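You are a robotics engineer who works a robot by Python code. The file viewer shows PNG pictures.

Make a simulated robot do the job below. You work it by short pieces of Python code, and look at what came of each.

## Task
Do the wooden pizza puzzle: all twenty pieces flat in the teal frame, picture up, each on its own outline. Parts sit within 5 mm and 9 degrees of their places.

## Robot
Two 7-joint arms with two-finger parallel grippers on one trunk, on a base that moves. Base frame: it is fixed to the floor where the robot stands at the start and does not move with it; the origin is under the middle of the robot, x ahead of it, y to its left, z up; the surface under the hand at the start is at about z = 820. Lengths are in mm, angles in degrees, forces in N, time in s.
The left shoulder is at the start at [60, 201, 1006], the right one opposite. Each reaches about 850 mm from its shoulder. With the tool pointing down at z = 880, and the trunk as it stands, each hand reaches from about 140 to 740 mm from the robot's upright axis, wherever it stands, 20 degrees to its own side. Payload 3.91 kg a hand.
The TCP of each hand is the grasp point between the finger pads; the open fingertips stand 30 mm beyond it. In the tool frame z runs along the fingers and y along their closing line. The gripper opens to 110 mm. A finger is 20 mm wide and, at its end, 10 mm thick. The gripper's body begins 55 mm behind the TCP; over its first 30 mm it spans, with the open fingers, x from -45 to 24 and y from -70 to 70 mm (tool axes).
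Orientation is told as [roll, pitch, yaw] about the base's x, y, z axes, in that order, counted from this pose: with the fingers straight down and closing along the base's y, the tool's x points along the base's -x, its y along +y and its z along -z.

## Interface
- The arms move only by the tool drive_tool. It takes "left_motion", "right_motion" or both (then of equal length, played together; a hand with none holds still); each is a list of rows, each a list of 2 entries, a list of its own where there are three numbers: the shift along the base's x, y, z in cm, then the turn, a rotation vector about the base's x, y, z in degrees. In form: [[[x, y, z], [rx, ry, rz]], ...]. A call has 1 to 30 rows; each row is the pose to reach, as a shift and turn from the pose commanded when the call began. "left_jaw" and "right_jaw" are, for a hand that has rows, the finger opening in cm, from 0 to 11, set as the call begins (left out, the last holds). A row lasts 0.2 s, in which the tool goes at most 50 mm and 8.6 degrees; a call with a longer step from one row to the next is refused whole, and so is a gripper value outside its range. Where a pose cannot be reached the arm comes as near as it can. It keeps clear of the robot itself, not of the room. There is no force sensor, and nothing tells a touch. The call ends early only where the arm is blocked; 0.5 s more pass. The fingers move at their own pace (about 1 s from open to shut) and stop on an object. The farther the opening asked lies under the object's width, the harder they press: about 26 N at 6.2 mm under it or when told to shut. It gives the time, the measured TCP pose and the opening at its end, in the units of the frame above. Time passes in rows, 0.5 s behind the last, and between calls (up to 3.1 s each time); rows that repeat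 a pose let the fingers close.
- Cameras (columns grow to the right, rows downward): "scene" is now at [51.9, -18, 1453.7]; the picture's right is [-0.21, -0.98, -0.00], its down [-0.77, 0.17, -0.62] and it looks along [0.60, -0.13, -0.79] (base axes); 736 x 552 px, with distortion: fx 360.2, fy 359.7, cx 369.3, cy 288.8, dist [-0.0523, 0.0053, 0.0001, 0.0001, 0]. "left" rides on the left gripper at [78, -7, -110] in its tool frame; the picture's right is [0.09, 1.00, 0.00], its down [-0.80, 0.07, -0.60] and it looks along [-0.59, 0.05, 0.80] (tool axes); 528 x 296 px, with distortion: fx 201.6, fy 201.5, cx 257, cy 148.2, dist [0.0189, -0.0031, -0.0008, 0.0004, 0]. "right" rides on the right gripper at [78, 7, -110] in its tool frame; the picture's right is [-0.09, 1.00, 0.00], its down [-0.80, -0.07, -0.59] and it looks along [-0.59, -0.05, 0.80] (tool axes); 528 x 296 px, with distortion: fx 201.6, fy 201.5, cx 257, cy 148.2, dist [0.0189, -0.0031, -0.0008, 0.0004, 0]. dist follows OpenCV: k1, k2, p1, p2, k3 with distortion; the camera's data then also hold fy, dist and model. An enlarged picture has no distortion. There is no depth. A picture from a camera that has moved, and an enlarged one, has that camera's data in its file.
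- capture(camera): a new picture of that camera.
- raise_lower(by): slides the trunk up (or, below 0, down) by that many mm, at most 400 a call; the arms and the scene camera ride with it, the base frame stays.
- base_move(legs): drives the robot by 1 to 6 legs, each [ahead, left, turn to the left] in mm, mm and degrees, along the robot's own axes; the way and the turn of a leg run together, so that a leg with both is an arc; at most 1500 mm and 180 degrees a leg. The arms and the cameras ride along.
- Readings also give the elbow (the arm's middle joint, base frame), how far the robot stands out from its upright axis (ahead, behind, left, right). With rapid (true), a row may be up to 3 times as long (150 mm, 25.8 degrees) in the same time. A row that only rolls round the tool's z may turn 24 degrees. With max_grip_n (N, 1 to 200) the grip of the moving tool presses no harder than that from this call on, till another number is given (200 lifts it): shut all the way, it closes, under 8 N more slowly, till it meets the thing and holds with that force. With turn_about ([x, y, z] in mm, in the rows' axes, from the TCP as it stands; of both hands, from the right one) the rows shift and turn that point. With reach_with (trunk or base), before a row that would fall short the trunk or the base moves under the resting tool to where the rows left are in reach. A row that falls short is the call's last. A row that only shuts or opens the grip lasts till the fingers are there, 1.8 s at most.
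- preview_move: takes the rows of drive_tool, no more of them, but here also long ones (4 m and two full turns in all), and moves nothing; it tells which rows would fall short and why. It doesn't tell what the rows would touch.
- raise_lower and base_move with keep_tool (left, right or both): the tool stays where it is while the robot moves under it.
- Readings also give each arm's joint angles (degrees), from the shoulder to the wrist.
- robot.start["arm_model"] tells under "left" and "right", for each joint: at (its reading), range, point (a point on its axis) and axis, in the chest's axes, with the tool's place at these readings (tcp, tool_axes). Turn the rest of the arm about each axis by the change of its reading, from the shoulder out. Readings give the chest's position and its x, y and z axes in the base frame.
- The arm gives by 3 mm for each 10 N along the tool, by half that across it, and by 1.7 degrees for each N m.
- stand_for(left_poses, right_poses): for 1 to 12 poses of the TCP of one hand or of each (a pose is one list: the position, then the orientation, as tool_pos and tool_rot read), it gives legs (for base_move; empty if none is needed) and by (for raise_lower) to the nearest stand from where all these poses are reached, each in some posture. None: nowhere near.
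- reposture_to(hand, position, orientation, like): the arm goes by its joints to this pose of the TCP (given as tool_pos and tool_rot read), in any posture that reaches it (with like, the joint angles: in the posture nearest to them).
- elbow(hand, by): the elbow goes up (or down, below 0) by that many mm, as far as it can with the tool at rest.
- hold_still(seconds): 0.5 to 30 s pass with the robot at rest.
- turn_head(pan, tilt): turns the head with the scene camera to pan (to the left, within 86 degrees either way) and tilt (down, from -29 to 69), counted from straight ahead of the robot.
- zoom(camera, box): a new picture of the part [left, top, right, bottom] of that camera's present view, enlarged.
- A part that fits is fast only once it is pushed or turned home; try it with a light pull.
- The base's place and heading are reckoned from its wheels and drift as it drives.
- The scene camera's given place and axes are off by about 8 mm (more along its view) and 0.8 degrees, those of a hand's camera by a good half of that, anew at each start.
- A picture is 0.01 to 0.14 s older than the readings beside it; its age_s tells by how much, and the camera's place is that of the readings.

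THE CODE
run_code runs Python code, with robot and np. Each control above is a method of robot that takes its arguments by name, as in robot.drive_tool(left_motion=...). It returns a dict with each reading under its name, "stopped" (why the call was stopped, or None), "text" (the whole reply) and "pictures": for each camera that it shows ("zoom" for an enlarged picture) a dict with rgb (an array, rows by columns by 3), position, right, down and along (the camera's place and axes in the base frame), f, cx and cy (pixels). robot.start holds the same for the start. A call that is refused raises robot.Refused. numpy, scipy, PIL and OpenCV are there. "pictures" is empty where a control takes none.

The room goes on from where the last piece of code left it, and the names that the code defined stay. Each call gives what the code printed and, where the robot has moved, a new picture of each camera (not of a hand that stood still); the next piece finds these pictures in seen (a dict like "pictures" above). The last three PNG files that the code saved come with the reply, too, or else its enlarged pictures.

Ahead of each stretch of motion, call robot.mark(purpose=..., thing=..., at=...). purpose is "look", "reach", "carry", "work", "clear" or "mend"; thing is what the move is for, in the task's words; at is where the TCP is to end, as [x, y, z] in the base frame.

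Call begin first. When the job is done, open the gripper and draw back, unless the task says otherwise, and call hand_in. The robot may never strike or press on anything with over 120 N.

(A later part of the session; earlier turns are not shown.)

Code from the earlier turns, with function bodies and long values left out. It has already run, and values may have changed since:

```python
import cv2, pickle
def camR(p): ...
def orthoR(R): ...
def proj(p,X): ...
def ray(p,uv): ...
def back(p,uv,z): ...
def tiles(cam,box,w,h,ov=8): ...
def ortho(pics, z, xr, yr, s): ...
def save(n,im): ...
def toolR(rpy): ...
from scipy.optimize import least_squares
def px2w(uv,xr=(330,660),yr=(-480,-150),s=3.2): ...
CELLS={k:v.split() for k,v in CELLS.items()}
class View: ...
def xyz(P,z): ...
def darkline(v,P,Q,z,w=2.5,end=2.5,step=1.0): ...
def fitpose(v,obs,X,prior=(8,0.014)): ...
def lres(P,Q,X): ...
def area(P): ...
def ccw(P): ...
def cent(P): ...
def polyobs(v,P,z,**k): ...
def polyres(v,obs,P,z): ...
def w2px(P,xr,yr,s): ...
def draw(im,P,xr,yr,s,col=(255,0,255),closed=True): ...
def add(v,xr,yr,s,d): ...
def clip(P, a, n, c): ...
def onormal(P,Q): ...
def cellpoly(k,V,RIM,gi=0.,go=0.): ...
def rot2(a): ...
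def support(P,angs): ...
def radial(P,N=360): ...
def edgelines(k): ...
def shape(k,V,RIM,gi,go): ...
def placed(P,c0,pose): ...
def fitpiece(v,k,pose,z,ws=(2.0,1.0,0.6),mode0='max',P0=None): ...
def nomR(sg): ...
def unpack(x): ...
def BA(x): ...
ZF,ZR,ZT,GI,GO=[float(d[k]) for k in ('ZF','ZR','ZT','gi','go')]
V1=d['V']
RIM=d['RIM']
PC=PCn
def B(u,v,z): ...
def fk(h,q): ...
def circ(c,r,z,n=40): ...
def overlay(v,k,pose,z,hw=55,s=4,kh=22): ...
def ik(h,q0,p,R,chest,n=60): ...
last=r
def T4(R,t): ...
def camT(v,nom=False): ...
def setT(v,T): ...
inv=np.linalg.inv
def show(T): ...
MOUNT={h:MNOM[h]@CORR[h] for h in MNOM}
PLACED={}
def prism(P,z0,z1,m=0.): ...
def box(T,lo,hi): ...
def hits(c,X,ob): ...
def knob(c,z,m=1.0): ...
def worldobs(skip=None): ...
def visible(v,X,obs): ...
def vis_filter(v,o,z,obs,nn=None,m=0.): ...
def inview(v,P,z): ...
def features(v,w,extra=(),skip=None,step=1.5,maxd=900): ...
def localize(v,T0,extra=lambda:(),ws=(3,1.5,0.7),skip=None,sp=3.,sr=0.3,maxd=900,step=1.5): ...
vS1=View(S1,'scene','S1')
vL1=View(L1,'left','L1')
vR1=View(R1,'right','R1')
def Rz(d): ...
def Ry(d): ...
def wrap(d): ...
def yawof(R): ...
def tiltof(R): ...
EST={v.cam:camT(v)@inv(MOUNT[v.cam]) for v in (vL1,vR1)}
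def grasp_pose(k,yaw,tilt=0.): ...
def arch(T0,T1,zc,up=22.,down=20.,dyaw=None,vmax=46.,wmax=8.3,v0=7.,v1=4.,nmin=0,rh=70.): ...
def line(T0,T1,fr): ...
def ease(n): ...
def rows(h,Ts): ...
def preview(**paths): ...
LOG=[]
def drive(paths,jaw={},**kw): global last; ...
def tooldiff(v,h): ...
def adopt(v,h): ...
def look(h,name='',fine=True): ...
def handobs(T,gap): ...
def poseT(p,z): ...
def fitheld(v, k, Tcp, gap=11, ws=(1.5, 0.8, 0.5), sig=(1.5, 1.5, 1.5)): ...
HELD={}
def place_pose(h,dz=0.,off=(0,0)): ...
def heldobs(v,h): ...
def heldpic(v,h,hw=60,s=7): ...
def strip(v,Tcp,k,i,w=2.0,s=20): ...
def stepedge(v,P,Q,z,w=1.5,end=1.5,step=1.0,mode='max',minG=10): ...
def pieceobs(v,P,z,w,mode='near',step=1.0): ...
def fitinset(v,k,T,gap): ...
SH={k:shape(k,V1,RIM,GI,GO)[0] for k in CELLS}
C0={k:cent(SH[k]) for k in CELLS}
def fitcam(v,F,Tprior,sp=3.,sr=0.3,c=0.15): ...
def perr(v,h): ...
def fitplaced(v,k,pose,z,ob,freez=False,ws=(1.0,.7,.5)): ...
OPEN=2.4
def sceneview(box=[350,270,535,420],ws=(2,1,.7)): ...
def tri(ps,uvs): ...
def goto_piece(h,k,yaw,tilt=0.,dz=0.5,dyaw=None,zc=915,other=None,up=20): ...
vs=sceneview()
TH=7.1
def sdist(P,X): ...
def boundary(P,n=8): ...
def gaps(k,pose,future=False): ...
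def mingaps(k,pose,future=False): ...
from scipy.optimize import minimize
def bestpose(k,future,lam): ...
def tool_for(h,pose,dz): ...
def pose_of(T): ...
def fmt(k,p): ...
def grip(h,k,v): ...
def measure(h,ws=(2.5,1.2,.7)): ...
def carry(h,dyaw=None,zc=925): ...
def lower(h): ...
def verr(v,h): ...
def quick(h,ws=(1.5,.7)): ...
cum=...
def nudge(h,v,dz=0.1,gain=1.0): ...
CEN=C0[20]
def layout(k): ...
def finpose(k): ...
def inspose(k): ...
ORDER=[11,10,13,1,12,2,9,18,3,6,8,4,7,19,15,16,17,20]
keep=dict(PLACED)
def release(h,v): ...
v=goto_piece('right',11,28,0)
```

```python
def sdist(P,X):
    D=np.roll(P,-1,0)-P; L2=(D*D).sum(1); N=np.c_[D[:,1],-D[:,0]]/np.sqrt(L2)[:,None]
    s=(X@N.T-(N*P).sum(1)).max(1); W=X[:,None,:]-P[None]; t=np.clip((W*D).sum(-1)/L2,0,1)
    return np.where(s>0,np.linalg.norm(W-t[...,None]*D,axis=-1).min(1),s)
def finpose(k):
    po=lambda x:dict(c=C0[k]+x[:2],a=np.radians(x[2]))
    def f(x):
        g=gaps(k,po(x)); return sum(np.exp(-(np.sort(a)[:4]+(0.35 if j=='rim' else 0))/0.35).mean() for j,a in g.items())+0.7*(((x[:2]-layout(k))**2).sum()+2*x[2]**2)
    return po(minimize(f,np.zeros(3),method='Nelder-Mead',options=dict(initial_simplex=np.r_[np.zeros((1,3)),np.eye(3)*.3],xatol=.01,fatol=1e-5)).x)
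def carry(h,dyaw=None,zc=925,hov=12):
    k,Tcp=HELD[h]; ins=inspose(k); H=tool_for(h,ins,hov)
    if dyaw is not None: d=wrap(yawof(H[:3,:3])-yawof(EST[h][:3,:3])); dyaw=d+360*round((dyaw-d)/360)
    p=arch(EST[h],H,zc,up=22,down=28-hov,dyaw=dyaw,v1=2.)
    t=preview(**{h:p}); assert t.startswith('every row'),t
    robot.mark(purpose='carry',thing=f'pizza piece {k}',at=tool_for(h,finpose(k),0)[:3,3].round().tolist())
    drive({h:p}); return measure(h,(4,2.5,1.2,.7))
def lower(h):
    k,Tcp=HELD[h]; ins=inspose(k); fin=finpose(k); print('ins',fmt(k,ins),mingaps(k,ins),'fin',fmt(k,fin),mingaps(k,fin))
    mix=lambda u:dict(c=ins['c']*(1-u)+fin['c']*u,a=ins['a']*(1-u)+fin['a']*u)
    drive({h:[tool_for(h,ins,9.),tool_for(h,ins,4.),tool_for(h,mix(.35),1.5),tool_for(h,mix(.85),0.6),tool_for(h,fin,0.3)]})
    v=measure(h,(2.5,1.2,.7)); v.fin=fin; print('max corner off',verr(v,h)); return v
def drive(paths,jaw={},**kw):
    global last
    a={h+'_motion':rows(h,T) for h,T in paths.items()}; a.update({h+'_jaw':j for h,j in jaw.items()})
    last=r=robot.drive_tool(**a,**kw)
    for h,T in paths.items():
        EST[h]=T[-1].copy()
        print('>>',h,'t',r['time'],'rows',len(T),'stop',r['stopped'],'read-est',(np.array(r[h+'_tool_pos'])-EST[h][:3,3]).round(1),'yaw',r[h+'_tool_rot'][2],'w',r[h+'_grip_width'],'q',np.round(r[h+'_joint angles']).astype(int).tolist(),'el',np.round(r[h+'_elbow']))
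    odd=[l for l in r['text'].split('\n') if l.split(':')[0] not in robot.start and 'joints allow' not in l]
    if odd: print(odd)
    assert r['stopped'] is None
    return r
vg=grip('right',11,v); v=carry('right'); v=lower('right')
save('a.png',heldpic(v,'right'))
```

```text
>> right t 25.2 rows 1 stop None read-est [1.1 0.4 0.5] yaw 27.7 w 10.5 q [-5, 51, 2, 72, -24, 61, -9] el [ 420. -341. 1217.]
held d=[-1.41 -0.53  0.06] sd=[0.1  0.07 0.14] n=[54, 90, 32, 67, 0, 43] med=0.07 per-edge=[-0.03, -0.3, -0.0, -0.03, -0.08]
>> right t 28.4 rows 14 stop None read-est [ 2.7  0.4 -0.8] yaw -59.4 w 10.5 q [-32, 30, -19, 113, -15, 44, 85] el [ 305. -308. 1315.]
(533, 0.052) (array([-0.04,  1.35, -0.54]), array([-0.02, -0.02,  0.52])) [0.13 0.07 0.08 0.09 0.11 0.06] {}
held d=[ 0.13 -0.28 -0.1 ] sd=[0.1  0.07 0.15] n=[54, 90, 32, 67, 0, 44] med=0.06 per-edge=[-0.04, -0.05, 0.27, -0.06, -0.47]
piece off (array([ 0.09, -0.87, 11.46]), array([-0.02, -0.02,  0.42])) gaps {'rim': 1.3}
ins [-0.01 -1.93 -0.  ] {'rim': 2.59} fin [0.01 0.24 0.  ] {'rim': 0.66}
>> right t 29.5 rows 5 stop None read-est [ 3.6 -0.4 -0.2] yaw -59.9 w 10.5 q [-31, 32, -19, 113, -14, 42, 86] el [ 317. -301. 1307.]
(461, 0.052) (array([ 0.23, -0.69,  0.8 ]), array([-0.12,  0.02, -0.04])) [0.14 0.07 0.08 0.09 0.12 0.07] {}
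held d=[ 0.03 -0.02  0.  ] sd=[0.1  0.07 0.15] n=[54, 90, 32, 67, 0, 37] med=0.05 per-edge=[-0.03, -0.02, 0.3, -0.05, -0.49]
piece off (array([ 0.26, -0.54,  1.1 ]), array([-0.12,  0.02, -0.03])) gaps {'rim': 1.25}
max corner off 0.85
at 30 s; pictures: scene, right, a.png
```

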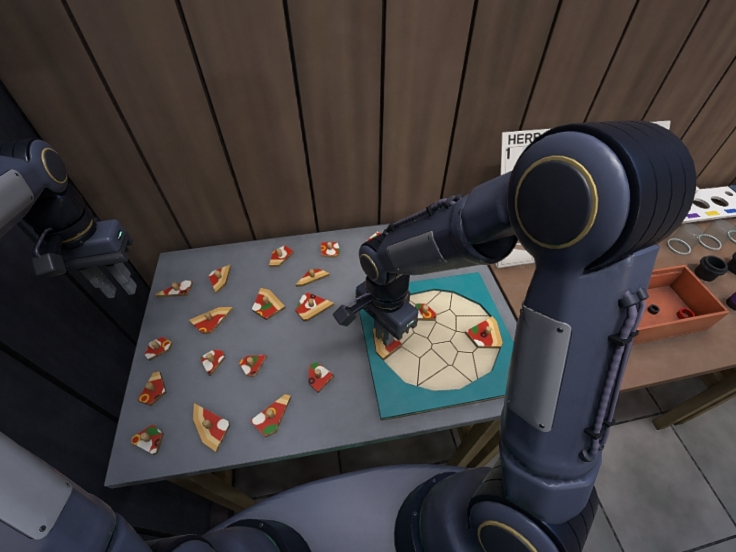

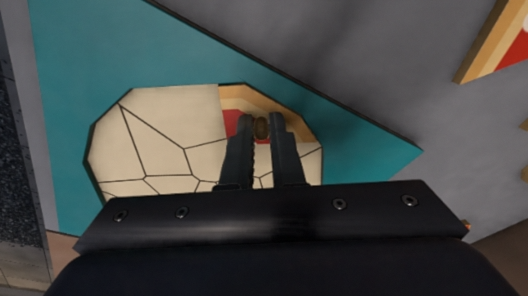

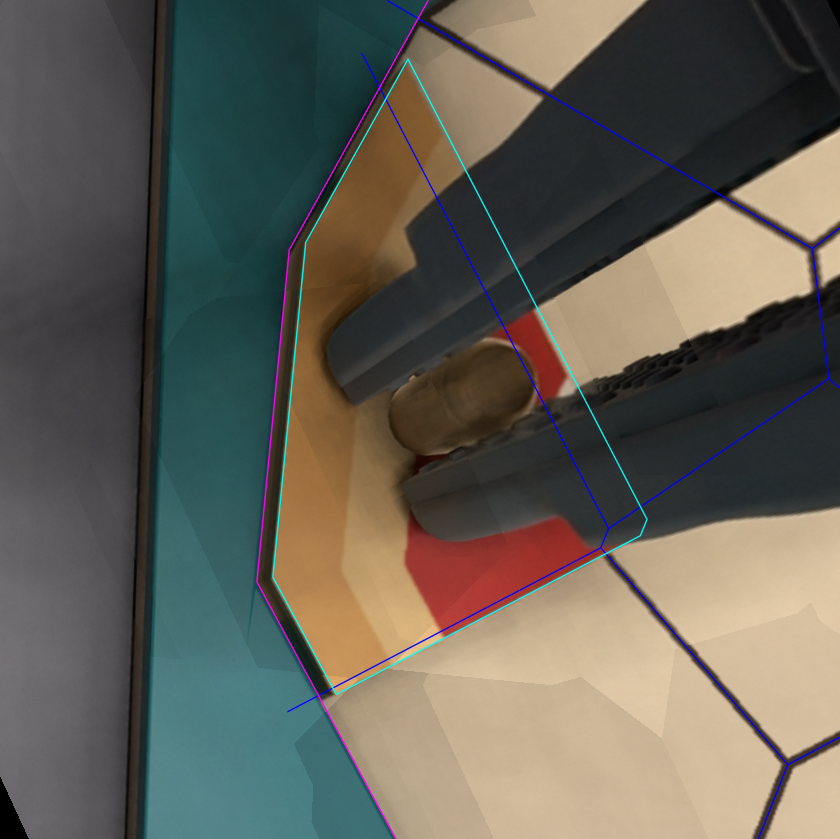

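```python
def lower(h):
    k,Tcp=HELD[h]; ins=inspose(k); fin=finpose(k); print('ins',fmt(k,ins),mingaps(k,ins),'fin',fmt(k,fin),mingaps(k,fin))
    mix=lambda u:dict(c=ins['c']*(1-u)+fin['c']*u,a=ins['a']*(1-u)+fin['a']*u)
    drive({h:[tool_for(h,ins,9.),tool_for(h,ins,4.),tool_for(h,mix(.4),1.3),tool_for(h,mix(.95),0.3),tool_for(h,mix(1.08),0.0)]})
    v=measure(h,(2.5,1.2,.7)); v.fin=fin; print('max corner off',verr(v,h)); return v
def cycle(h,k,yaw,tilt=0.,dyaw=None,dy0=None):
    v=goto_piece(h,k,yaw,tilt,dyaw=dy0)
    kn=MOUNT[h]@v.Tcp@[0,0,9,1]; assert abs(kn[0])<4.5 and abs(kn[1])<4.5 and 21<kn[2]<27.5,kn
    grip(h,k,v); v=carry(h,dyaw); im=heldpic(v,h,55,5.5)
    assert np.abs(perr(v,h)[0][:2]).max()<7
    v=lower(h); save('a.png',np.hstack([im,heldpic(v,h,55,5.5)])); return v
v2=release('right',v)
v=cycle('right',10,-60,0,179)
```

```text
>> right t 30.3 rows 1 stop None read-est [ 2.9  0.8 -1. ] yaw -60.0 w 23.9 q [-32, 32, -19, 114, -15, 42, 86] el [ 313. -302. 1306.]
(450, 0.049) (array([-0.46,  0.56,  0.  ]), array([-0.11, -0.45, -0.02])) {}
d=[-0.17 -0.34  0.04 -0.  ] sd=[0.06 0.05 0.11 0.  ] n=[30, 74, 32, 62, 0, 53] med=0.05 | free z d=[ 0.03 -0.09  0.03 -0.18] sd=[0.07 0.11 0.12 0.21] n=[30, 74, 32, 62
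PLACED 11 [ 0.1  -0.88  0.01] {'rim': 1.61, 10: 1.16, 12: 0.65, 18: 0.7}
>> right t 33.2 rows 12 stop None read-est [ 1.4 -3.  -2.3] yaw -60.1 w 23.9 q [-37, 70, -12, 53, -6, 68, 94] el [ 412. -150. 1182.]
(261, 0.073) (array([ 0.4 , -1.07, -0.47]), array([-0.28,  0.15, -0.06])) [0.29 0.3  0.18 0.37 0.27 0.18]
held d=[-0.04  0.06 -0.02] sd=[0.08 0.06 0.18] n=[51, 15, 114, 78, 50] med=0.05 per-edge=[-0.04, -0.28, -0.02, -0.07, -0.02]
knob mid in tool [ 1.1  0.3 23.5] tips over piece [2.6 2.5]
>> right t 34.9 rows 1 stop None read-est [ 2.5 -2.  -0.8] yaw -60.1 w 11.0 q [-37, 70, -12, 54, -6, 68, 94] el [ 417. -151. 1182.]
held d=[ 0.24 -0.    0.08] sd=[0.08 0.07 0.18] n=[22, 34, 114, 78, 77] med=0.07 per-edge=[-0.01, -0.17, -0.01, -0.07, -0.03]
>> right t 40.2 rows 25 stop None read-est [ 1.7 -0.8  0.2] yaw 118.3 w 11.0 q [2, 21, 19, 126, -38, 47, -72] el [ 283. -400. 1300.]
(520, 0.055) (array([-0.43, -0.35,  0.07]), array([-0.65,  0.05, -0.1 ])) [0.14 0.14 0.06 0.18 0.16 0.05] {11: array([0.15, 0.52, 0.09]), 13: array([-0.27, -0.04,  0.05])}
held d=[0.01 0.01 0.04] sd=[0.07 0.06 0.18] n=[22, 34, 114, 78, 76] med=0.05 per-edge=[-0.02, -0.16, -0.02, -0.03, -0.02]
piece off (array([-0.39, -3.53, 12.08]), array([-0.65,  0.05, -0.04])) gaps {'rim': 2.3, 11: 3.12}
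ins [ 0.07 -2.83  0.01] {'rim': 2.38, 11: 2.41} fin [-0.17  0.18 -0.  ] {'rim': 0.66, 11: 1.22}
>> right t 41.4 rows 5 stop None read-est [ 3.4 -1.4 -0.3] yaw 118.3 w 11.0 q [1, 23, 18, 126, -39, 44, -71] el [ 291. -396. 1297.]
(476, 0.045) (array([ 0.03, -0.86,  0.23]), array([-0.11, -0.17,  0.  ])) [0.1  0.11 0.06 0.15 0.12 0.06] {11: array([0.15, 0.54, 0.11]), 13: array([-0.27, -0.13,  0.06])}
held d=[ 0.04 -0.01  0.04] sd=[0.07 0.06 0.18] n=[22, 34, 114, 78, 76] med=0.07 per-edge=[-0.07, -0.13, -0.0, -0.05, -0.01]
piece off (array([-0.03, -0.52,  0.24]), array([-0.11, -0.17,  0.04])) gaps {'rim': 1.15, 11: 1.41}
max corner off 0.74
at 41 s; pictures: scene, right, a.png
```

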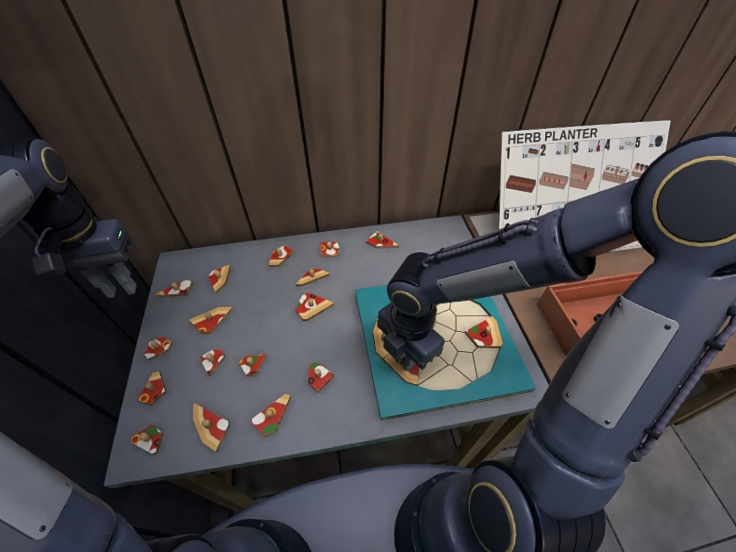

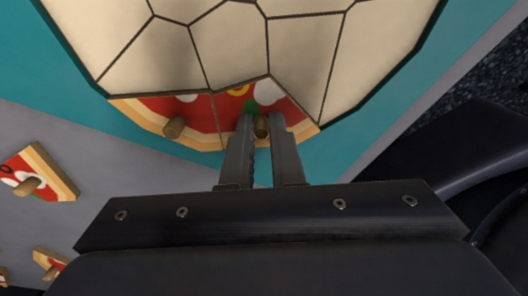

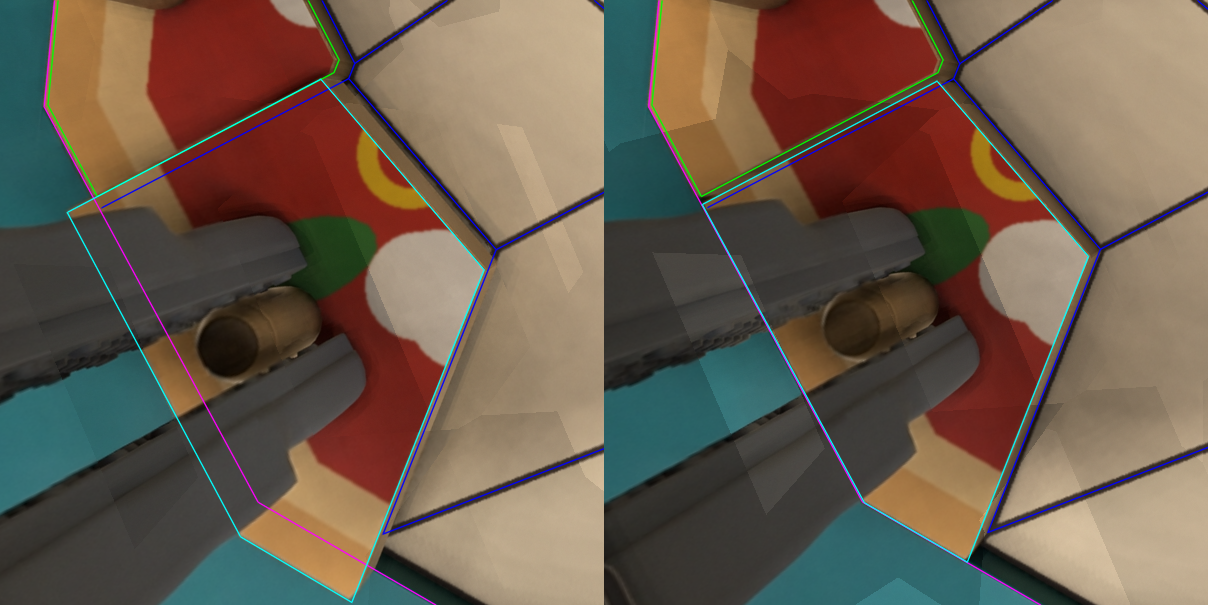

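```python
def apply_dp(v,gain=1.0):
    for k,q in v.dp.items():
        D=PC if k in PC else PLACED
        if k in D: D[k]=dict(c=D[k]['c']+gain*q[:2],a=D[k]['a']+gain*np.radians(q[2]))
def measure(h,ws=(2.5,1.2,.7),sr=None):
    k,Tcp=HELD[h]; v=look(h); sr=sr or (0.35 if ws[0]>3 else 0.15)
    print(localize(v,EST[h]@MOUNT[h],lambda:heldobs(v,h),ws=ws,maxd=330,sr=sr),tooldiff(v,h),np.sqrt(np.diag(v.cov)).round(2),{j:q for j,q in v.dp.items() if np.abs(q).max()>.25})
    apply_dp(v,.7)
    Tcp,info=fitheld(v,k,Tcp,ws=(.8,.5),sig=(.3,.3,.5)); print(info); HELD[h]=(k,Tcp); adopt(v,h)
    print('piece off',perr(v,h),'gaps',mingaps(k,pose_of(camT(v)@Tcp))); return v
def release(h,v):
    k,Tcp=HELD[h]; p0=pose_of(camT(v)@Tcp)
    robot.mark(purpose='clear',thing=f'pizza piece {k}',at=EST[h][:3,3].round().tolist())
    drive({h:[EST[h]]},{h:OPEN})
    PLACED[k]=p0; del HELD[h]
    v2=look(h); hb=lambda:handobs(camT(v2)@inv(MOUNT[h]),OPEN*10)
    print(localize(v2,camT(v),lambda:hb()+[knob(p0['c'],ZF+TH),prism(placed(SH[k],C0[k],p0),ZF-1,ZF+TH,1.)],ws=(1.5,1.0,.7),skip=k,maxd=330,sr=.07),tooldiff(v2,h),{j:q for j,q in v2.dp.items() if np.abs(q).max()>.25})
    apply_dp(v2,.5); ob=hb()+[knob(p0['c'],ZF+TH)]
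    PLACED[k],info=fitplaced(v2,k,p0,ZF+TH,ob,ws=(1.2,.8,.5)); print(info,'| free z',fitplaced(v2,k,PLACED[k],ZF+TH,ob,True,ws=(.6,))[1][:58])
    print('PLACED',k,fmt(k,PLACED[k]),mingaps(k,PLACED[k],True)); adopt(v2,h)
    return v2
def scenecheck(name='s.png'):
    v=View(tiles('scene',[345,265,540,420],108,81,6),'scene','S')
    print('scene',localize(v,camT(vS1),ws=(2.5,1.2,.7),sp=2,sr=.15),(v.t-vS1.t).round(1),{j:q for j,q in v.dp.items() if j in PLACED and np.abs(q).max()>.15})
    xr,yr,s=(360,630),(-455,-175),3.4; im=v.ortho(ZF+TH,xr,yr,s)
    for j,p in PLACED.items(): draw(im,placed(SH[j],C0[j],p),xr,yr,s,(0,255,0))
    save(name,im); return v
def cycle(h,k,yaw,tilt=0.,dyaw=None,dy0=None,sc=True):
    v=goto_piece(h,k,yaw,tilt,dyaw=dy0)
    kn=MOUNT[h]@v.Tcp@[0,0,9,1]; assert abs(kn[0])<4.5 and abs(kn[1])<4.5 and 21<kn[2]<27.5,kn
    if sc: apply_dp(scenecheck(),.6)
    grip(h,k,v); v=carry(h,dyaw); im=heldpic(v,h,55,5.5)
    assert np.abs(perr(v,h)[0][:2]).max()<7
    v=lower(h); save('a.png',np.hstack([im,heldpic(v,h,55,5.5)])); return v
apply_dp(v)
v2=release('right',v)
v=cycle('right',13,112,0,-172)
```

```text
>> right t 42.1 rows 1 stop None read-est [ 3.3 -0.3 -0.7] yaw 118.3 w 23.9 q [1, 23, 18, 126, -39, 44, -70] el [ 291. -396. 1297.]
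(502, 0.045) (array([ 0.04,  0.77, -0.65]), array([-0.01,  0.09, -0.03])) {}
d=[ 0.12  0.4  -0.04 -0.  ] sd=[0.06 0.05 0.14 0.  ] n=[50, 15, 114, 78, 51] med=0.08 | free z d=[-0.04  0.08  0.01 -0.17] sd=[0.06 0.08 0.12 0.16] n=[50
PLACED 10 [ 0.1  -0.11 -0.  ] {'rim': 1.04, 8: -0.14, 9: 1.41, 11: 1.49, 18: 1.33}
>> right t 44.6 rows 11 stop None read-est [ 2.3 -0.9 -1.4] yaw 112.1 w 23.9 q [-15, 57, 18, 76, -37, 64, -65] el [ 436. -286. 1204.]
(314, 0.067) (array([-0.07,  0.07, -1.19]), array([ 0.07, -0.05,  0.03])) [0.3  0.3  0.23 0.41 0.22 0.18]
held d=[-0.03 -0.27 -0.05] sd=[0.08 0.09 0.17] n=[21, 11, 42, 0, 66, 128] med=0.05 per-edge=[0.11, -0.03, -0.23, -0.0, -0.03]
knob mid in tool [-0.1 -0.2 22.8] tips over piece [1.8 1.8]
scene (1248, 0.039) [ 1.4  1.8 -0. ] {10: array([ 0.47, -0.29, -0.07]), 11: array([ 0.09, -0.36, -0.08])}
>> right t 45.9 rows 1 stop None read-est [ 2.6 -0.6  0.1] yaw 112.0 w 10.8 q [-15, 57, 18, 76, -37, 64, -65] el [ 436. -286. 1204.]
held d=[-0.17  0.76 -0.33] sd=[0.08 0.1  0.2 ] n=[18, 3, 12, 0, 87, 128] med=0.05 per-edge=[-0.01, -0.52, 0.0, -0.0]
>> right t 51.1 rows 24 stop None read-est [ 2.8 -0.7  0.3] yaw -59.2 w 10.8 q [-23, 35, -21, 101, -12, 49, 72] el [ 340. -314. 1293.]
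(733, 0.054) (array([ 0.73, -0.17,  0.38]), array([-0.24,  0.22,  0.17])) [0.09 0.06 0.06 0.06 0.07 0.05] {5: array([-0.33, -0.41,  0.06]), 10: array([-0.26, -0.38, -0.05]), 11: array([-0.31, -0.15, -0.07])}
held d=[-0.07 -0.14  0.07] sd=[0.09 0.11 0.22] n=[25, 9, 10, 0, 87, 107] med=0.08 per-edge=[-0.26, -0.49, -0.2, -0.05, -0.04]
piece off (array([-1.73,  0.9 , 12.38]), array([-0.24,  0.22,  0.36])) gaps {'rim': 1.66, 14: 1.82}
ins [-2.19  1.21  0.13] {'rim': 1.8, 14: 1.99} fin [0.17 0.18 0.  ] {'rim': 0.66, 14: 1.81}
>> right t 52.2 rows 5 stop None read-est [ 1.9 -2.8  0.8] yaw -59.7 w 10.8 q [-22, 36, -21, 102, -11, 46, 72] el [ 346. -316. 1289.]
(668, 0.042) (array([-0.76, -1.09,  1.19]), array([ 0.13, -0.33, -0.11])) [0.08 0.06 0.06 0.06 0.07 0.05] {5: array([-0.06, -0.31,  0.05]), 10: array([-0.33, -0.17, -0.13])}
held d=[ 0.09  0.13 -0.04] sd=[0.09 0.1  0.21] n=[25, 9, 8, 0, 87, 106] med=0.06 per-edge=[-0.1, -0.18, -0.54, -0.01, -0.03]
piece off (array([-0.13, -0.79,  1.19]), array([ 0.13, -0.33, -0.16])) gaps {'rim': 1.09, 14: 0.89}
max corner off 1.12
at 52 s; pictures: scene, right, s.png, a.png
```

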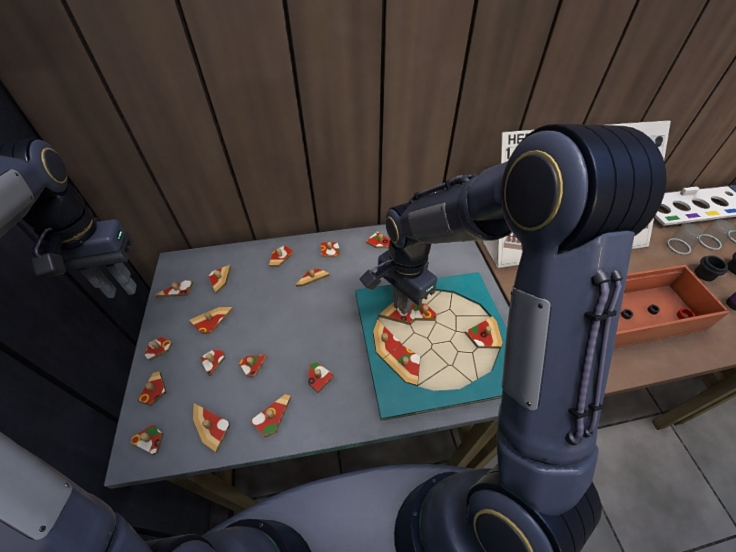

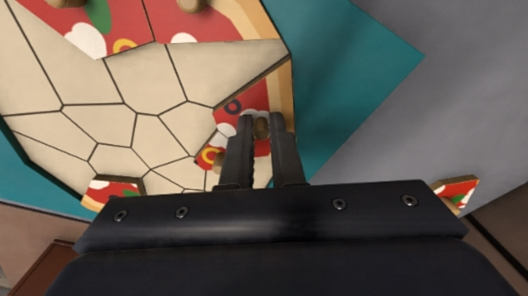

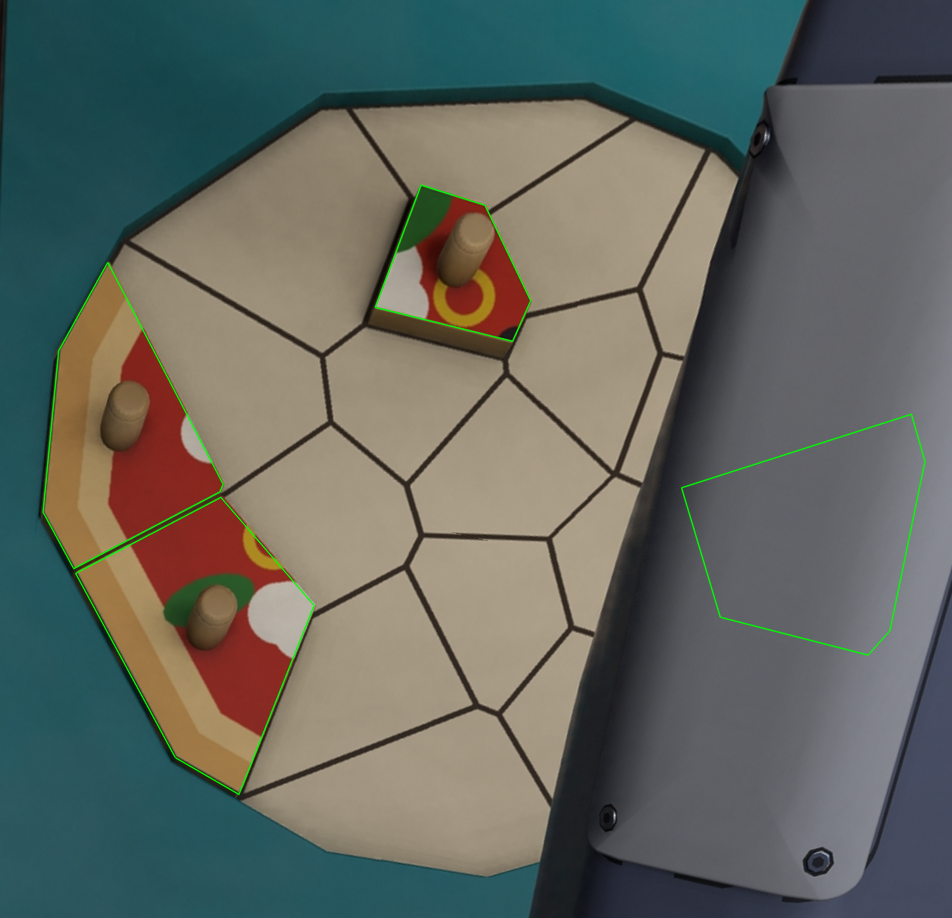

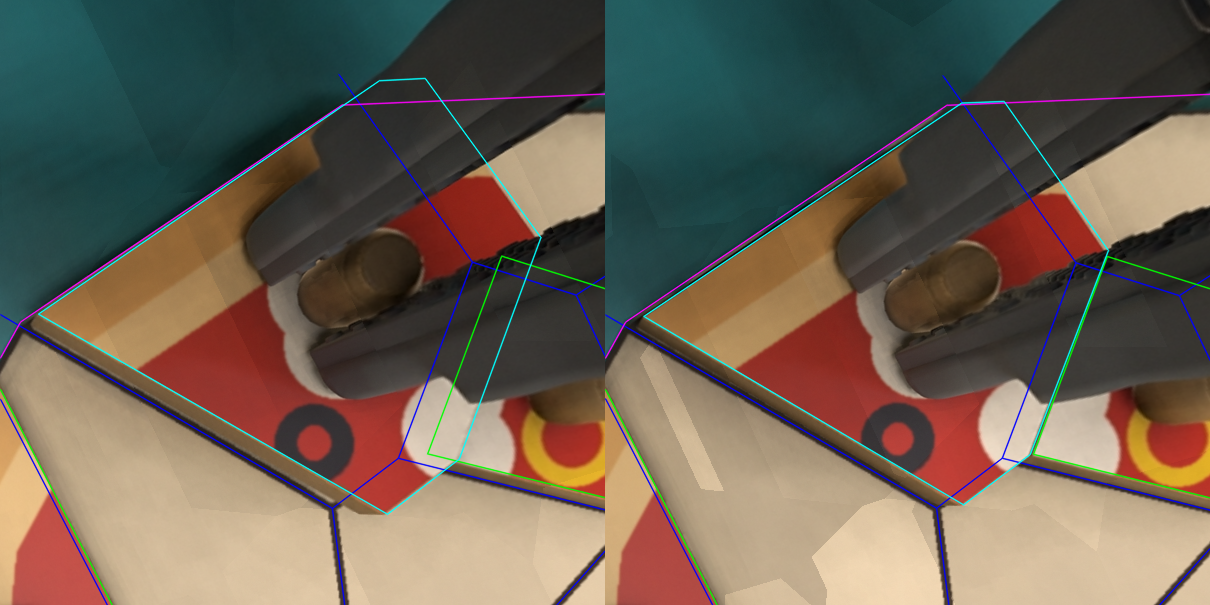

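```python
k,Tcp=HELD['right']
ims=[strip(v,Tcp,k,i,1.5,20) for i in range(6)]; W=max(i.shape[1] for i in ims)
save('a.png',cv2.resize(np.vstack([np.pad(i,((0,4),(0,W-i.shape[1]),(0,0))) for i in ims]),None,fx=1.3,fy=1.3))
```

```text
at 52 s; pictures: a.png
```

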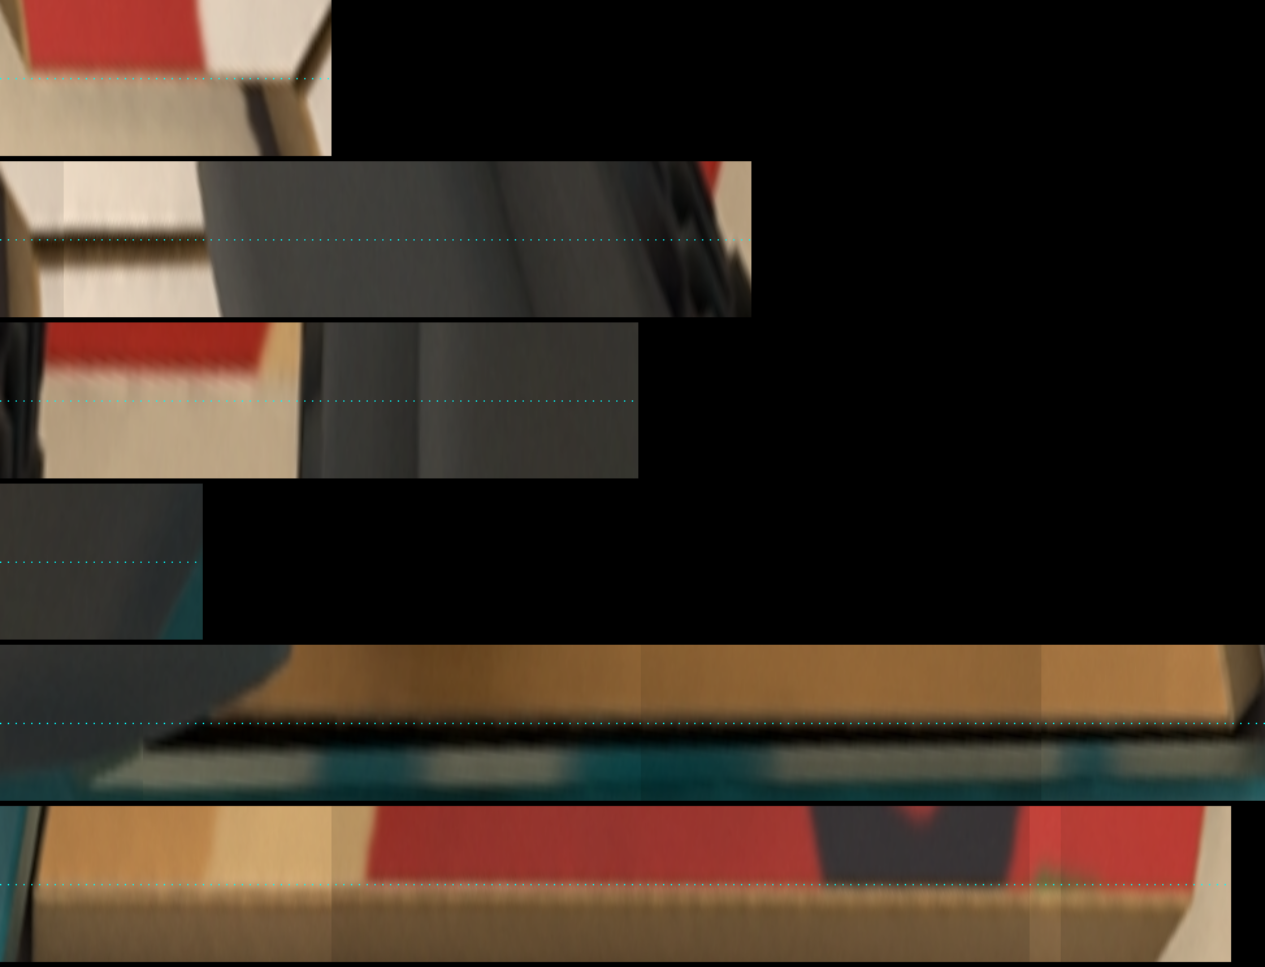

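```python
CH=0.28
def pieceobs(v,P,z,w,mode='near',step=1.0):
    out=[]
    for i in range(len(P)):
        A,B=P[i],P[(i+1)%len(P)]; n=onormal(A,B); res=[]
        for crust in ((False,True) if mode=='near' else (None,)):
            if crust:
                M=(A+B)/2; bw=max(0,CH*(1+(v.t[:2]-M)@n/(v.t[2]-z)))
                o=stepedge(v,A+bw*n,B+bw*n,z,w=w,mode='max',step=step,minG=25)
                if len(o): X=v.back(o,z); X[:,:2]-=bw*n; o=v.norm(X)
            else: o=stepedge(v,A,B,z,w=w,mode='first' if mode=='near' else mode,step=step,minG=12)
            if len(o):
                X=v.back(o,z); X[:,:2]-=n*0.7
                I,ok=v.prof(X[:,None,:]); I=I[:,0]+1e-3; mx=I.max(1); mn=I.min(1)
                ok&=((mx-mn)>35)|((mn>105)&(I[:,0]>I[:,2]-3))|((mx<55)&(w<0.9))
                cr=(I[:,1]/I[:,0]>0.58)&(I[:,1]/I[:,0]<0.92)&(I[:,2]/I[:,0]>0.27)&(I[:,2]/I[:,0]<0.66)
                if crust is not None: ok&=(cr==crust)
                res.append(o[ok])
        out.append(np.concatenate(res) if res else np.zeros((0,2)))
    return out
for q in (vS1,vL1,vR1):
    for k in (1,3,8,6,12,7,2):
        if inview(q,placed(SH[k],C0[k],PC[k]),ZT) and (q is vS1 or k in (1,3,6,7)): fitinset(q,k,poseT(PC[k],ZT),110) if q.cam!='scene' else None
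MOUNT['scene']=T4(np.eye(3),[0,0,-3000.])
def fitinset2(v,k,T):
    keep=camT(v); setT(v,inv(T)@keep); ob=[knob(np.zeros(2),0)]+(handobs(camT(v)@inv(MOUNT[v.cam]),24) if v.cam!='scene' else [])
    pl=lambda x:(shape(k,V1,RIM,x[3],x[3]+x[4])[0]-C0[k])@rot2(np.radians(x[2])).T+x[:2]; x=np.array([0,0,0,.74,.3])
    for w in (1.,.7,.6):
        P=pl(x); obs=[vis_filter(v,o,0,ob,onormal(P[i],P[(i+1)%len(P)]),0.5) for i,o in enumerate(pieceobs(v,P,0,w,'near',0.5))]
        x=least_squares(lambda x:np.r_[polyres(v,obs,pl(x),0),(x[3]-.74)*3,x[4]*.05],x,loss='cauchy',f_scale=.1).x
    print(v.name,k,'gi',x[3].round(2),'go',(x[3]+x[4]).round(2),[len(o) for o in obs],np.median(np.abs(polyres(v,obs,pl(x),0))).round(3)); setT(v,keep)
for k in (1,3,8,12,7,2,4): fitinset2(vS1,k,poseT(PC[k],ZT))
for k in (10,11): fitinset2(v,k,poseT(PLACED[k],ZF+TH)); fitinset2(v2,k,poseT(PLACED[k],ZF+TH))
```

```text
L1 1 [ 0.07 -0.01  0.04  0.69  1.39] [23, 132, 57, 17, 100] 0.037
L1 3 [ 0.07 -0.17  0.07  0.81  1.36] [55, 29, 0, 85, 33, 122] 0.038
L1 6 [-0.87 -1.24  0.31 -0.5   2.63] [57, 77, 0, 21, 104] 0.047
L1 7 [ 0.06 -0.25 -0.12  0.89  1.61] [17, 78, 48, 61, 87] 0.041
numpy/_core/fromnumeric.py:3860: RuntimeWarning: Mean of empty slice.
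  return _methods._mean(a, axis=axis, dtype=dtype,
numpy/_core/_methods.py:144: RuntimeWarning: invalid value encountered in scalar divide
  ret = ret.dtype.type(ret / rcount)
R1 1 [0.  0.  0.  0.8 1. ] [0, 0, 0, 0, 0] nan
R1 3 [0.35 0.25 0.06 0.89 0.97] [56, 83, 0, 86, 33, 136] 0.066
R1 6 [0.94 0.05 0.16 0.59 0.85] [57, 8, 0, 0, 57] 0.033
S1 1 gi 1.13 go 0.88 [23, 132, 57, 17, 91] 0.039
S1 3 gi 0.75 go 1.44 [56, 97, 0, 85, 32, 108] 0.046
S1 8 gi 1.56 go 0.5 [55, 89, 54, 89, 6, 151] 0.026
S1 12 gi 0.86 go 1.35 [15, 142, 68, 31, 127, 0] 0.031
S1 7 gi 0.87 go 1.39 [17, 78, 48, 63, 87] 0.034
S1 2 gi 0.88 go 1.24 [40, 52, 1, 30, 84] 0.057
S1 4 gi 0.78 go 1.61 [2, 136, 71, 28, 104] 0.089
 10 gi 0.67 go 0.67 [0, 0, 79, 78, 36] 0.041
 10 gi 0.59 go 1.34 [51, 15, 113, 79, 51] 0.031
 11 gi 0.74 go 1.07 [40, 0, 0, 35, 0, 140] 0.039
 11 gi 0.75 go 1.14 [54, 63, 12, 50, 0, 140] 0.029
at 52 s; pictures: none, as the robot has not moved
```

```python
GI,GO=0.79,1.29
SH={k:shape(k,V1,RIM,GI,GO)[0] for k in CELLS}; SHP={k:shape(k,V1,RIM,0.5,1.0)[0] for k in CELLS}
def gaps(k,pose,future=False):
    P=placed(SHP[k],C0[k],pose); X=boundary(P); g={'rim':-sdist(RIM,X)}
    for j in CELLS:
        if j==k or {j,k}=={8,10} or np.linalg.norm(C0[j]-C0[k])>110 or (j not in PLACED and not future): continue
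        Q=placed(SHP[j],C0[j],PLACED[j]) if j in PLACED else SHP[j]
        g[j]=np.r_[sdist(Q,X),sdist(P,Q)]
    return g
def fitheld(v,k,Tcp,gap=11,ws=(1.5,0.8,0.5),sig=(1.5,1.5,1.5),sz=0.3):
    keep=camT(v); setT(v,inv(Tcp)); P0=SH[k]-C0[k]
    ob=handobs(inv(Tcp)@inv(MOUNT[v.cam]),gap)+[knob(np.zeros(2),0)]; x=np.zeros(4)
    pl=lambda x:P0@rot2(np.radians(x[2])).T+x[:2]
    for it,w in enumerate(ws):
        P=pl(x); obs=[vis_filter(v,o,x[3],ob,onormal(P[i],P[(i+1)%len(P)]),0.5) for i,o in enumerate(pieceobs(v,P,x[3],w,'max' if w>1.1 else 'near',0.5))]
        c=max(.15,w/4); wt=np.concatenate([np.full(len(o),min(0.5,1.8/np.sqrt(max(len(o),1)))) for o in obs])
        def f(x): e=polyres(v,obs,pl(x),x[3]); return np.r_[np.sign(e)*c*np.sqrt(np.log1p((e/c)**2))/0.15*wt,x/np.r_[sig,sz]]
        r=least_squares(f,x); x=r.x
    e=polyres(v,obs,pl(x),x[3]); sd=np.sqrt(np.diag(inv(r.jac.T@r.jac)))
    info=f'held d={x.round(2)} sd={sd.round(2)} n={[len(o) for o in obs]} med={np.median(np.abs(e)):.2f} per-edge={[round(float(np.median(lres(pl(x)[i],pl(x)[(i+1)%len(P0)],v.back(o,x[3])[:,:2]))),2) for i,o in enumerate(obs) if len(o)>3]}'
    setT(v,keep); return Tcp@T4(Rz(x[2]),[x[0],x[1],x[3]]),info
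def grip(h,k,v):
    drive({h:[EST[h]]},{h:0.6}); assert 9.5<last[h+'_grip_width']<12.5
    v2=look(h); setT(v2,camT(v))
    print(localize(v2,camT(v),lambda:handobs(camT(v2)@inv(MOUNT[h]),11)+[prism(placed(SH[k],C0[k],PC[k]),ZT-8,ZT,2.)],ws=(1.5,.7),skip=k,maxd=380,sp=.6,sr=.1),tooldiff(v2,h)); adopt(v2,h)
    Tcp,info=fitheld(v2,k,inv(camT(v2))@camT(v)@v.Tcp,ws=(2.5,1.2,.7,.5),sig=(2.5,2.5,1.5),sz=.5); print(info); HELD[h]=(k,Tcp); del PC[k]; return v2
def taper(p,hs=(0.8,0.2,0.)):
    out=p[:-1]
    for d in hs: T=p[-1].copy(); T[2,3]+=d; out.append(T)
    return out
def carry(h,dyaw=None,zc=925,hov=11.5):
    k,Tcp=HELD[h]; ins=inspose(k); H=tool_for(h,ins,hov)
    if dyaw is not None: d=wrap(yawof(H[:3,:3])-yawof(EST[h][:3,:3])); dyaw=d+360*round((dyaw-d)/360)
    p=taper(arch(EST[h],H,zc,up=22,down=28-hov,dyaw=dyaw,v1=3.))
    t=preview(**{h:p}); assert t.startswith('every row'),t
    robot.mark(purpose='carry',thing=f'pizza piece {k}',at=tool_for(h,finpose(k),0)[:3,3].round().tolist())
    drive({h:p}); v=measure(h,(4,2.5,1.2,.7)); print('ins',fmt(k,ins),mingaps(k,ins)); return v
def fetch(h,k,yaw,tilt=0.,dyaw=None,dy0=None,sc=True):
    v=goto_piece(h,k,yaw,tilt,dyaw=dy0)
    kn=MOUNT[h]@v.Tcp@[0,0,9,1]; assert abs(kn[0])<4.5 and abs(kn[1])<4.5 and 21<kn[2]<27.5,kn
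    if sc: apply_dp(scenecheck(),.6)
    grip(h,k,v); v=carry(h,dyaw); save('a.png',heldpic(v,h)); return v
Tcp,info=fitheld(v,13,HELD['right'][1],ws=(.8,.5),sz=.6); print(info); HELD['right']=(13,Tcp); print(perr(v,'right'))
v2=release('right',v)
v=fetch('right',1,-62,0,166)
```

```text
held d=[-0.04  0.02 -0.25 -0.17] sd=[0.09 0.15 0.22 0.23] n=[26, 10, 23, 0, 87, 106] med=0.05 per-edge=[0.03, 0.04, -0.33, 0.04, -0.05]
(array([-0.17, -0.77,  1.03]), array([ 0.13, -0.33, -0.41]))
>> right t 53.2 rows 1 stop None read-est [ 2.2 -0.  -0.7] yaw -59.7 w 23.8 q [-22, 36, -21, 102, -11, 46, 72] el [ 346. -316. 1289.]
(662, 0.044) (array([-0.08,  0.61,  0.38]), array([-0.03,  0.04,  0.01])) {5: array([-0.06, -0.29,  0.04])}
d=[0.13 0.42 0.09 0.  ] sd=[0.06 0.06 0.14 0.  ] n=[24, 11, 42, 0, 69, 105] med=0.03 | free z d=[-0.03  0.04  0.01  0.12] sd=[0.07 0.1  0.14 0.18] n=[24
PLACED 13 [-0.04 -0.35 -0.32] {'rim': 0.99, 1: 0.63, 12: 1.0, 14: 0.88, 19: 0.76}
>> right t 55.8 rows 11 stop None read-est [ 3.4 -1.7 -1. ] yaw -62.0 w 23.8 q [-27, 68, -16, 51, -4, 69, 84] el [ 438. -201. 1176.]
(247, 0.067) (array([ 0.44, -0.5 , -0.57]), array([-0.27,  0.04,  0.05])) [0.27 0.32 0.25 0.42 0.26 0.17]
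held d=[ 0.1   0.17  0.23 -0.03] sd=[0.09 0.16 0.19 0.25] n=[23, 46, 48, 6, 71] med=0.05 per-edge=[-0.0, -0.01, -0.04, 0.02, -0.05]
knob mid in tool [ 0.6 -0.2 23.5] tips over piece [2.5 2.4]
scene (747, 0.054) [1.7 2.2 0.6] {5: array([ 0.08,  0.13, -0.16]), 10: array([ 0.52,  0.21, -0.04]), 11: array([ 0.34, -0.02,  0.04]), 13: array([ 0.19, -0.03, -0.08])}
>> right t 56.8 rows 1 stop None read-est [ 2.8 -1.3  0. ] yaw -62.0 w 10.9 q [-27, 67, -16, 51, -4, 69, 84] el [ 438. -199. 1179.]
(178, 0.052) (array([-0.06, -0.05,  0.27]), array([ 0.01, -0.05,  0.04]))
held d=[-0.25  0.04  0.14 -0.  ] sd=[0.13 0.18 0.26 0.33] n=[23, 46, 23, 0, 71] med=0.04 per-edge=[0.0, -0.01, 0.02, -0.0]
>> right t 62.2 rows 26 stop None read-est [ 2.7  0.5 -0.2] yaw 103.0 w 10.9 q [9, 34, 13, 95, -33, 57, -82] el [ 351. -414. 1259.]
(708, 0.049) (array([-0.47,  1.43,  0.14]), array([-0.31,  0.26, -0.23])) [0.04 0.08 0.07 0.09 0.05 0.03] {5: array([-0.33,  0.29,  0.03]), 14: array([-0.15,  0.4 , -0.03])}
held d=[-0.01  0.11 -0.05 -0.09] sd=[0.1  0.14 0.21 0.23] n=[23, 46, 18, 0, 72] med=0.04 per-edge=[-0.03, -0.02, -0.04, -0.05]
piece off (array([-1.16, -0.77, 11.55]), array([-0.31,  0.26, -1.09])) gaps {'rim': 1.46, 13: 0.71, 14: 0.25}
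ins [-0.54 -2.13 -0.81] {'rim': 1.0, 13: 2.18, 14: 1.3}
at 62 s; pictures: scene, right, s.png, a.png
```

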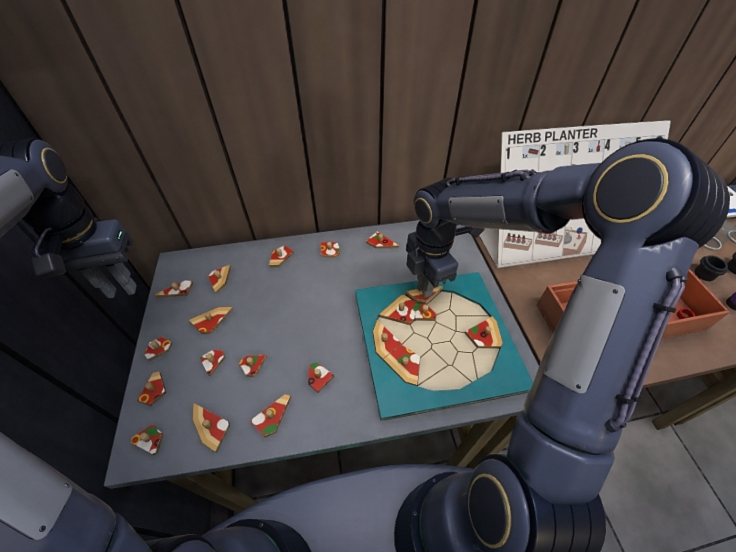

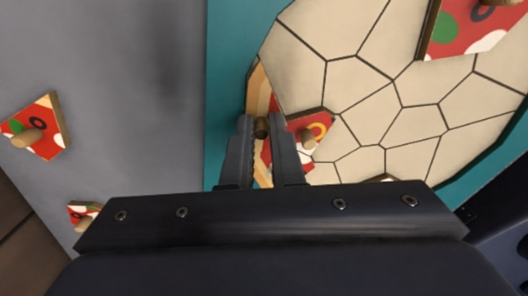

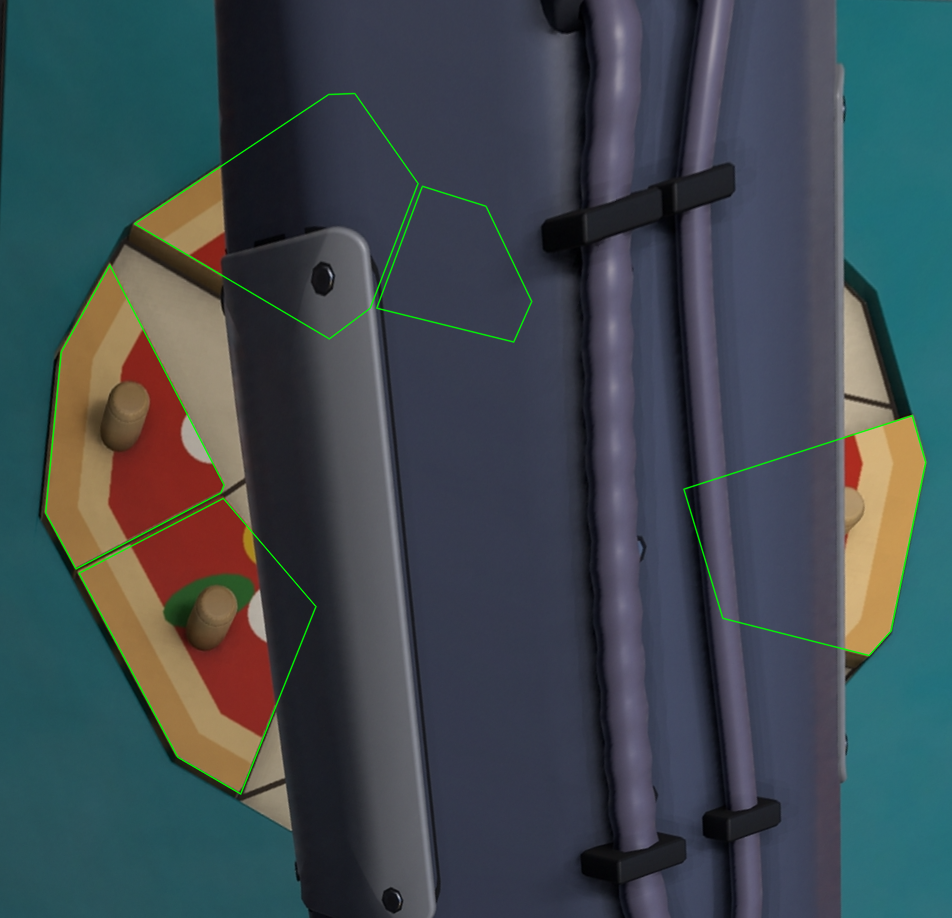

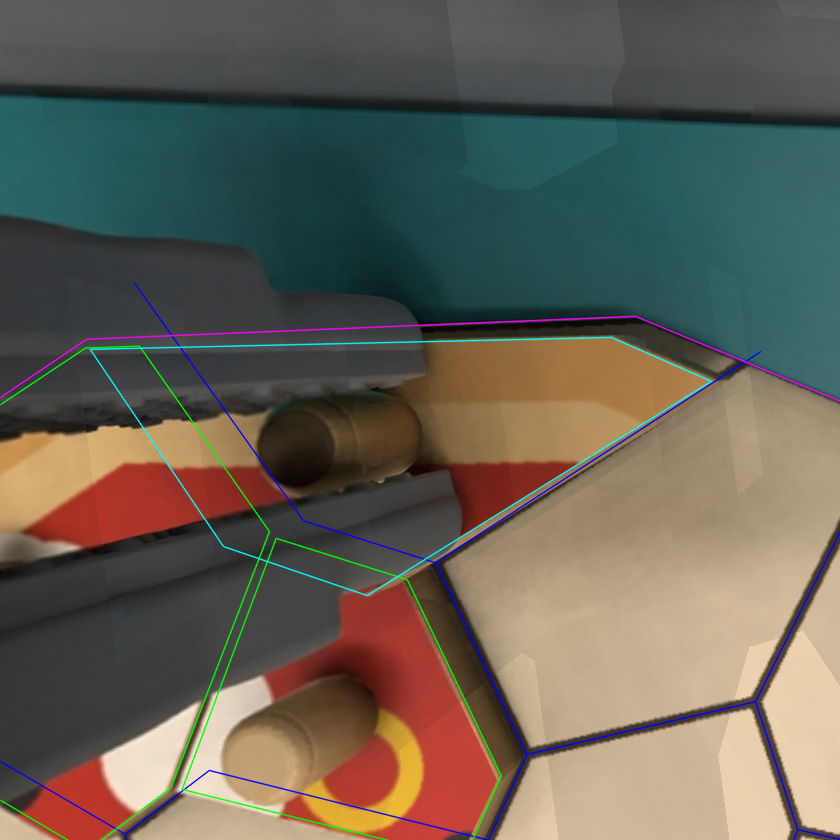

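```python
def hob(q,gap): return handobs(camT(q)@inv(MOUNT[q.cam]),gap)
for k,lst in ((14,[(vs,[]),(v,heldobs(v,'right')),(v2,hob(v2,24))]),(5,[(v,heldobs(v,'right')),(v2,hob(v2,24))])):
    for th in (7.1,7.5,7.9):
        print(k,th,[fmt(k,fitplaced(q,k,PLACED[k],ZF+th,ob+[knob(PLACED[k]['c'],ZF+th)],ws=(1.,.7,.5))[0]) for q,ob in lst])
```

```text
14 7.1 [array([ 0.12, -0.05, -0.01]), array([-0.68,  0.6 ,  0.02]), array([-0.22, -0.49,  0.09])]
14 7.5 [array([-0.16,  0.08,  0.  ]), array([-0.48,  0.44,  0.03]), array([-0.24, -0.14,  0.12])]
14 7.9 [array([-0.42,  0.21,  0.02]), array([-0.3 ,  0.25,  0.12]), array([-0.24,  0.19,  0.08])]
5 7.1 [array([-1.66, -0.11, -0.41]), array([-1.42, -1.36, -0.44])]
5 7.5 [array([-1.32, -0.17, -0.39]), array([-1.24, -0.86, -0.56])]
5 7.9 [array([-0.98, -0.23, -0.4 ]), array([-1.  , -0.29, -0.57])]
at 62 s; pictures: none, as the robot has not moved
```

```python
TH=7.95
for k,lst in ((14,[(vs,[]),(v,heldobs(v,'right')),(v2,hob(v2,24))]),(5,[(v,heldobs(v,'right')),(v2,hob(v2,24))]),(10,[(v2,hob(v2,24))]),(11,[(v2,hob(v2,24))]),(13,[(v2,hob(v2,24))])):
    ps=[fitplaced(q,k,PLACED[k],ZF+TH,ob+[knob(PLACED[k]['c'],ZF+TH)],ws=(1.3,1.,.7,.5))[0] for q,ob in lst]
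    PLACED[k]=dict(c=np.mean([p['c'] for p in ps],0),a=np.mean([p['a'] for p in ps])); print(k,fmt(k,PLACED[k]))
for k in PLACED: print(k,mingaps(k,PLACED[k],True))
v=measure('right',(1.,.7)); ins=inspose(1); print('ins',fmt(1,ins),mingaps(1,ins),'fin',fmt(1,finpose(1)),mingaps(1,finpose(1)))
save('a.png',heldpic(v,'right'))
```

```text
14 [-0.33  0.23  0.07]
5 [-0.97 -0.25 -0.51]
10 [ 0.14 -0.28 -0.4 ]
11 [-0.1  -0.47  0.13]
13 [-0.19 -0.12 -0.22]
14 {1: 1.38, 2: 1.33, 13: 0.62, 15: 1.06, 19: 0.6}
5 {'rim': 0.23, 4: 1.7, 6: -0.08, 16: 0.83}
11 {'rim': 1.36, 10: 0.46, 12: 0.57, 18: 0.52}
10 {'rim': 1.04, 9: 0.65, 11: 0.46, 18: 0.51}
13 {'rim': 1.06, 1: 0.94, 12: 0.8, 14: 0.62, 19: 0.78}
(731, 0.042) (array([-0.  ,  0.01,  0.03]), array([-0.01, -0.01,  0.  ])) [0.04 0.08 0.07 0.09 0.05 0.03] {}
held d=[-0.01  0.05  0.02 -0.08] sd=[0.1  0.14 0.21 0.22] n=[23, 46, 16, 0, 72] med=0.04 per-edge=[-0.02, -0.02, -0.03, -0.03]
piece off (array([-1.17, -0.72, 10.65]), array([-0.32,  0.25, -1.07])) gaps {'rim': 1.48, 13: 0.98, 14: 0.37}
ins [-0.61 -1.85 -0.71] {'rim': 1.14, 13: 2.22, 14: 1.28} fin [ 0.3  -0.05 -0.  ] {'rim': 0.7, 13: 1.15, 14: 1.65}
at 62 s; pictures: a.png
```

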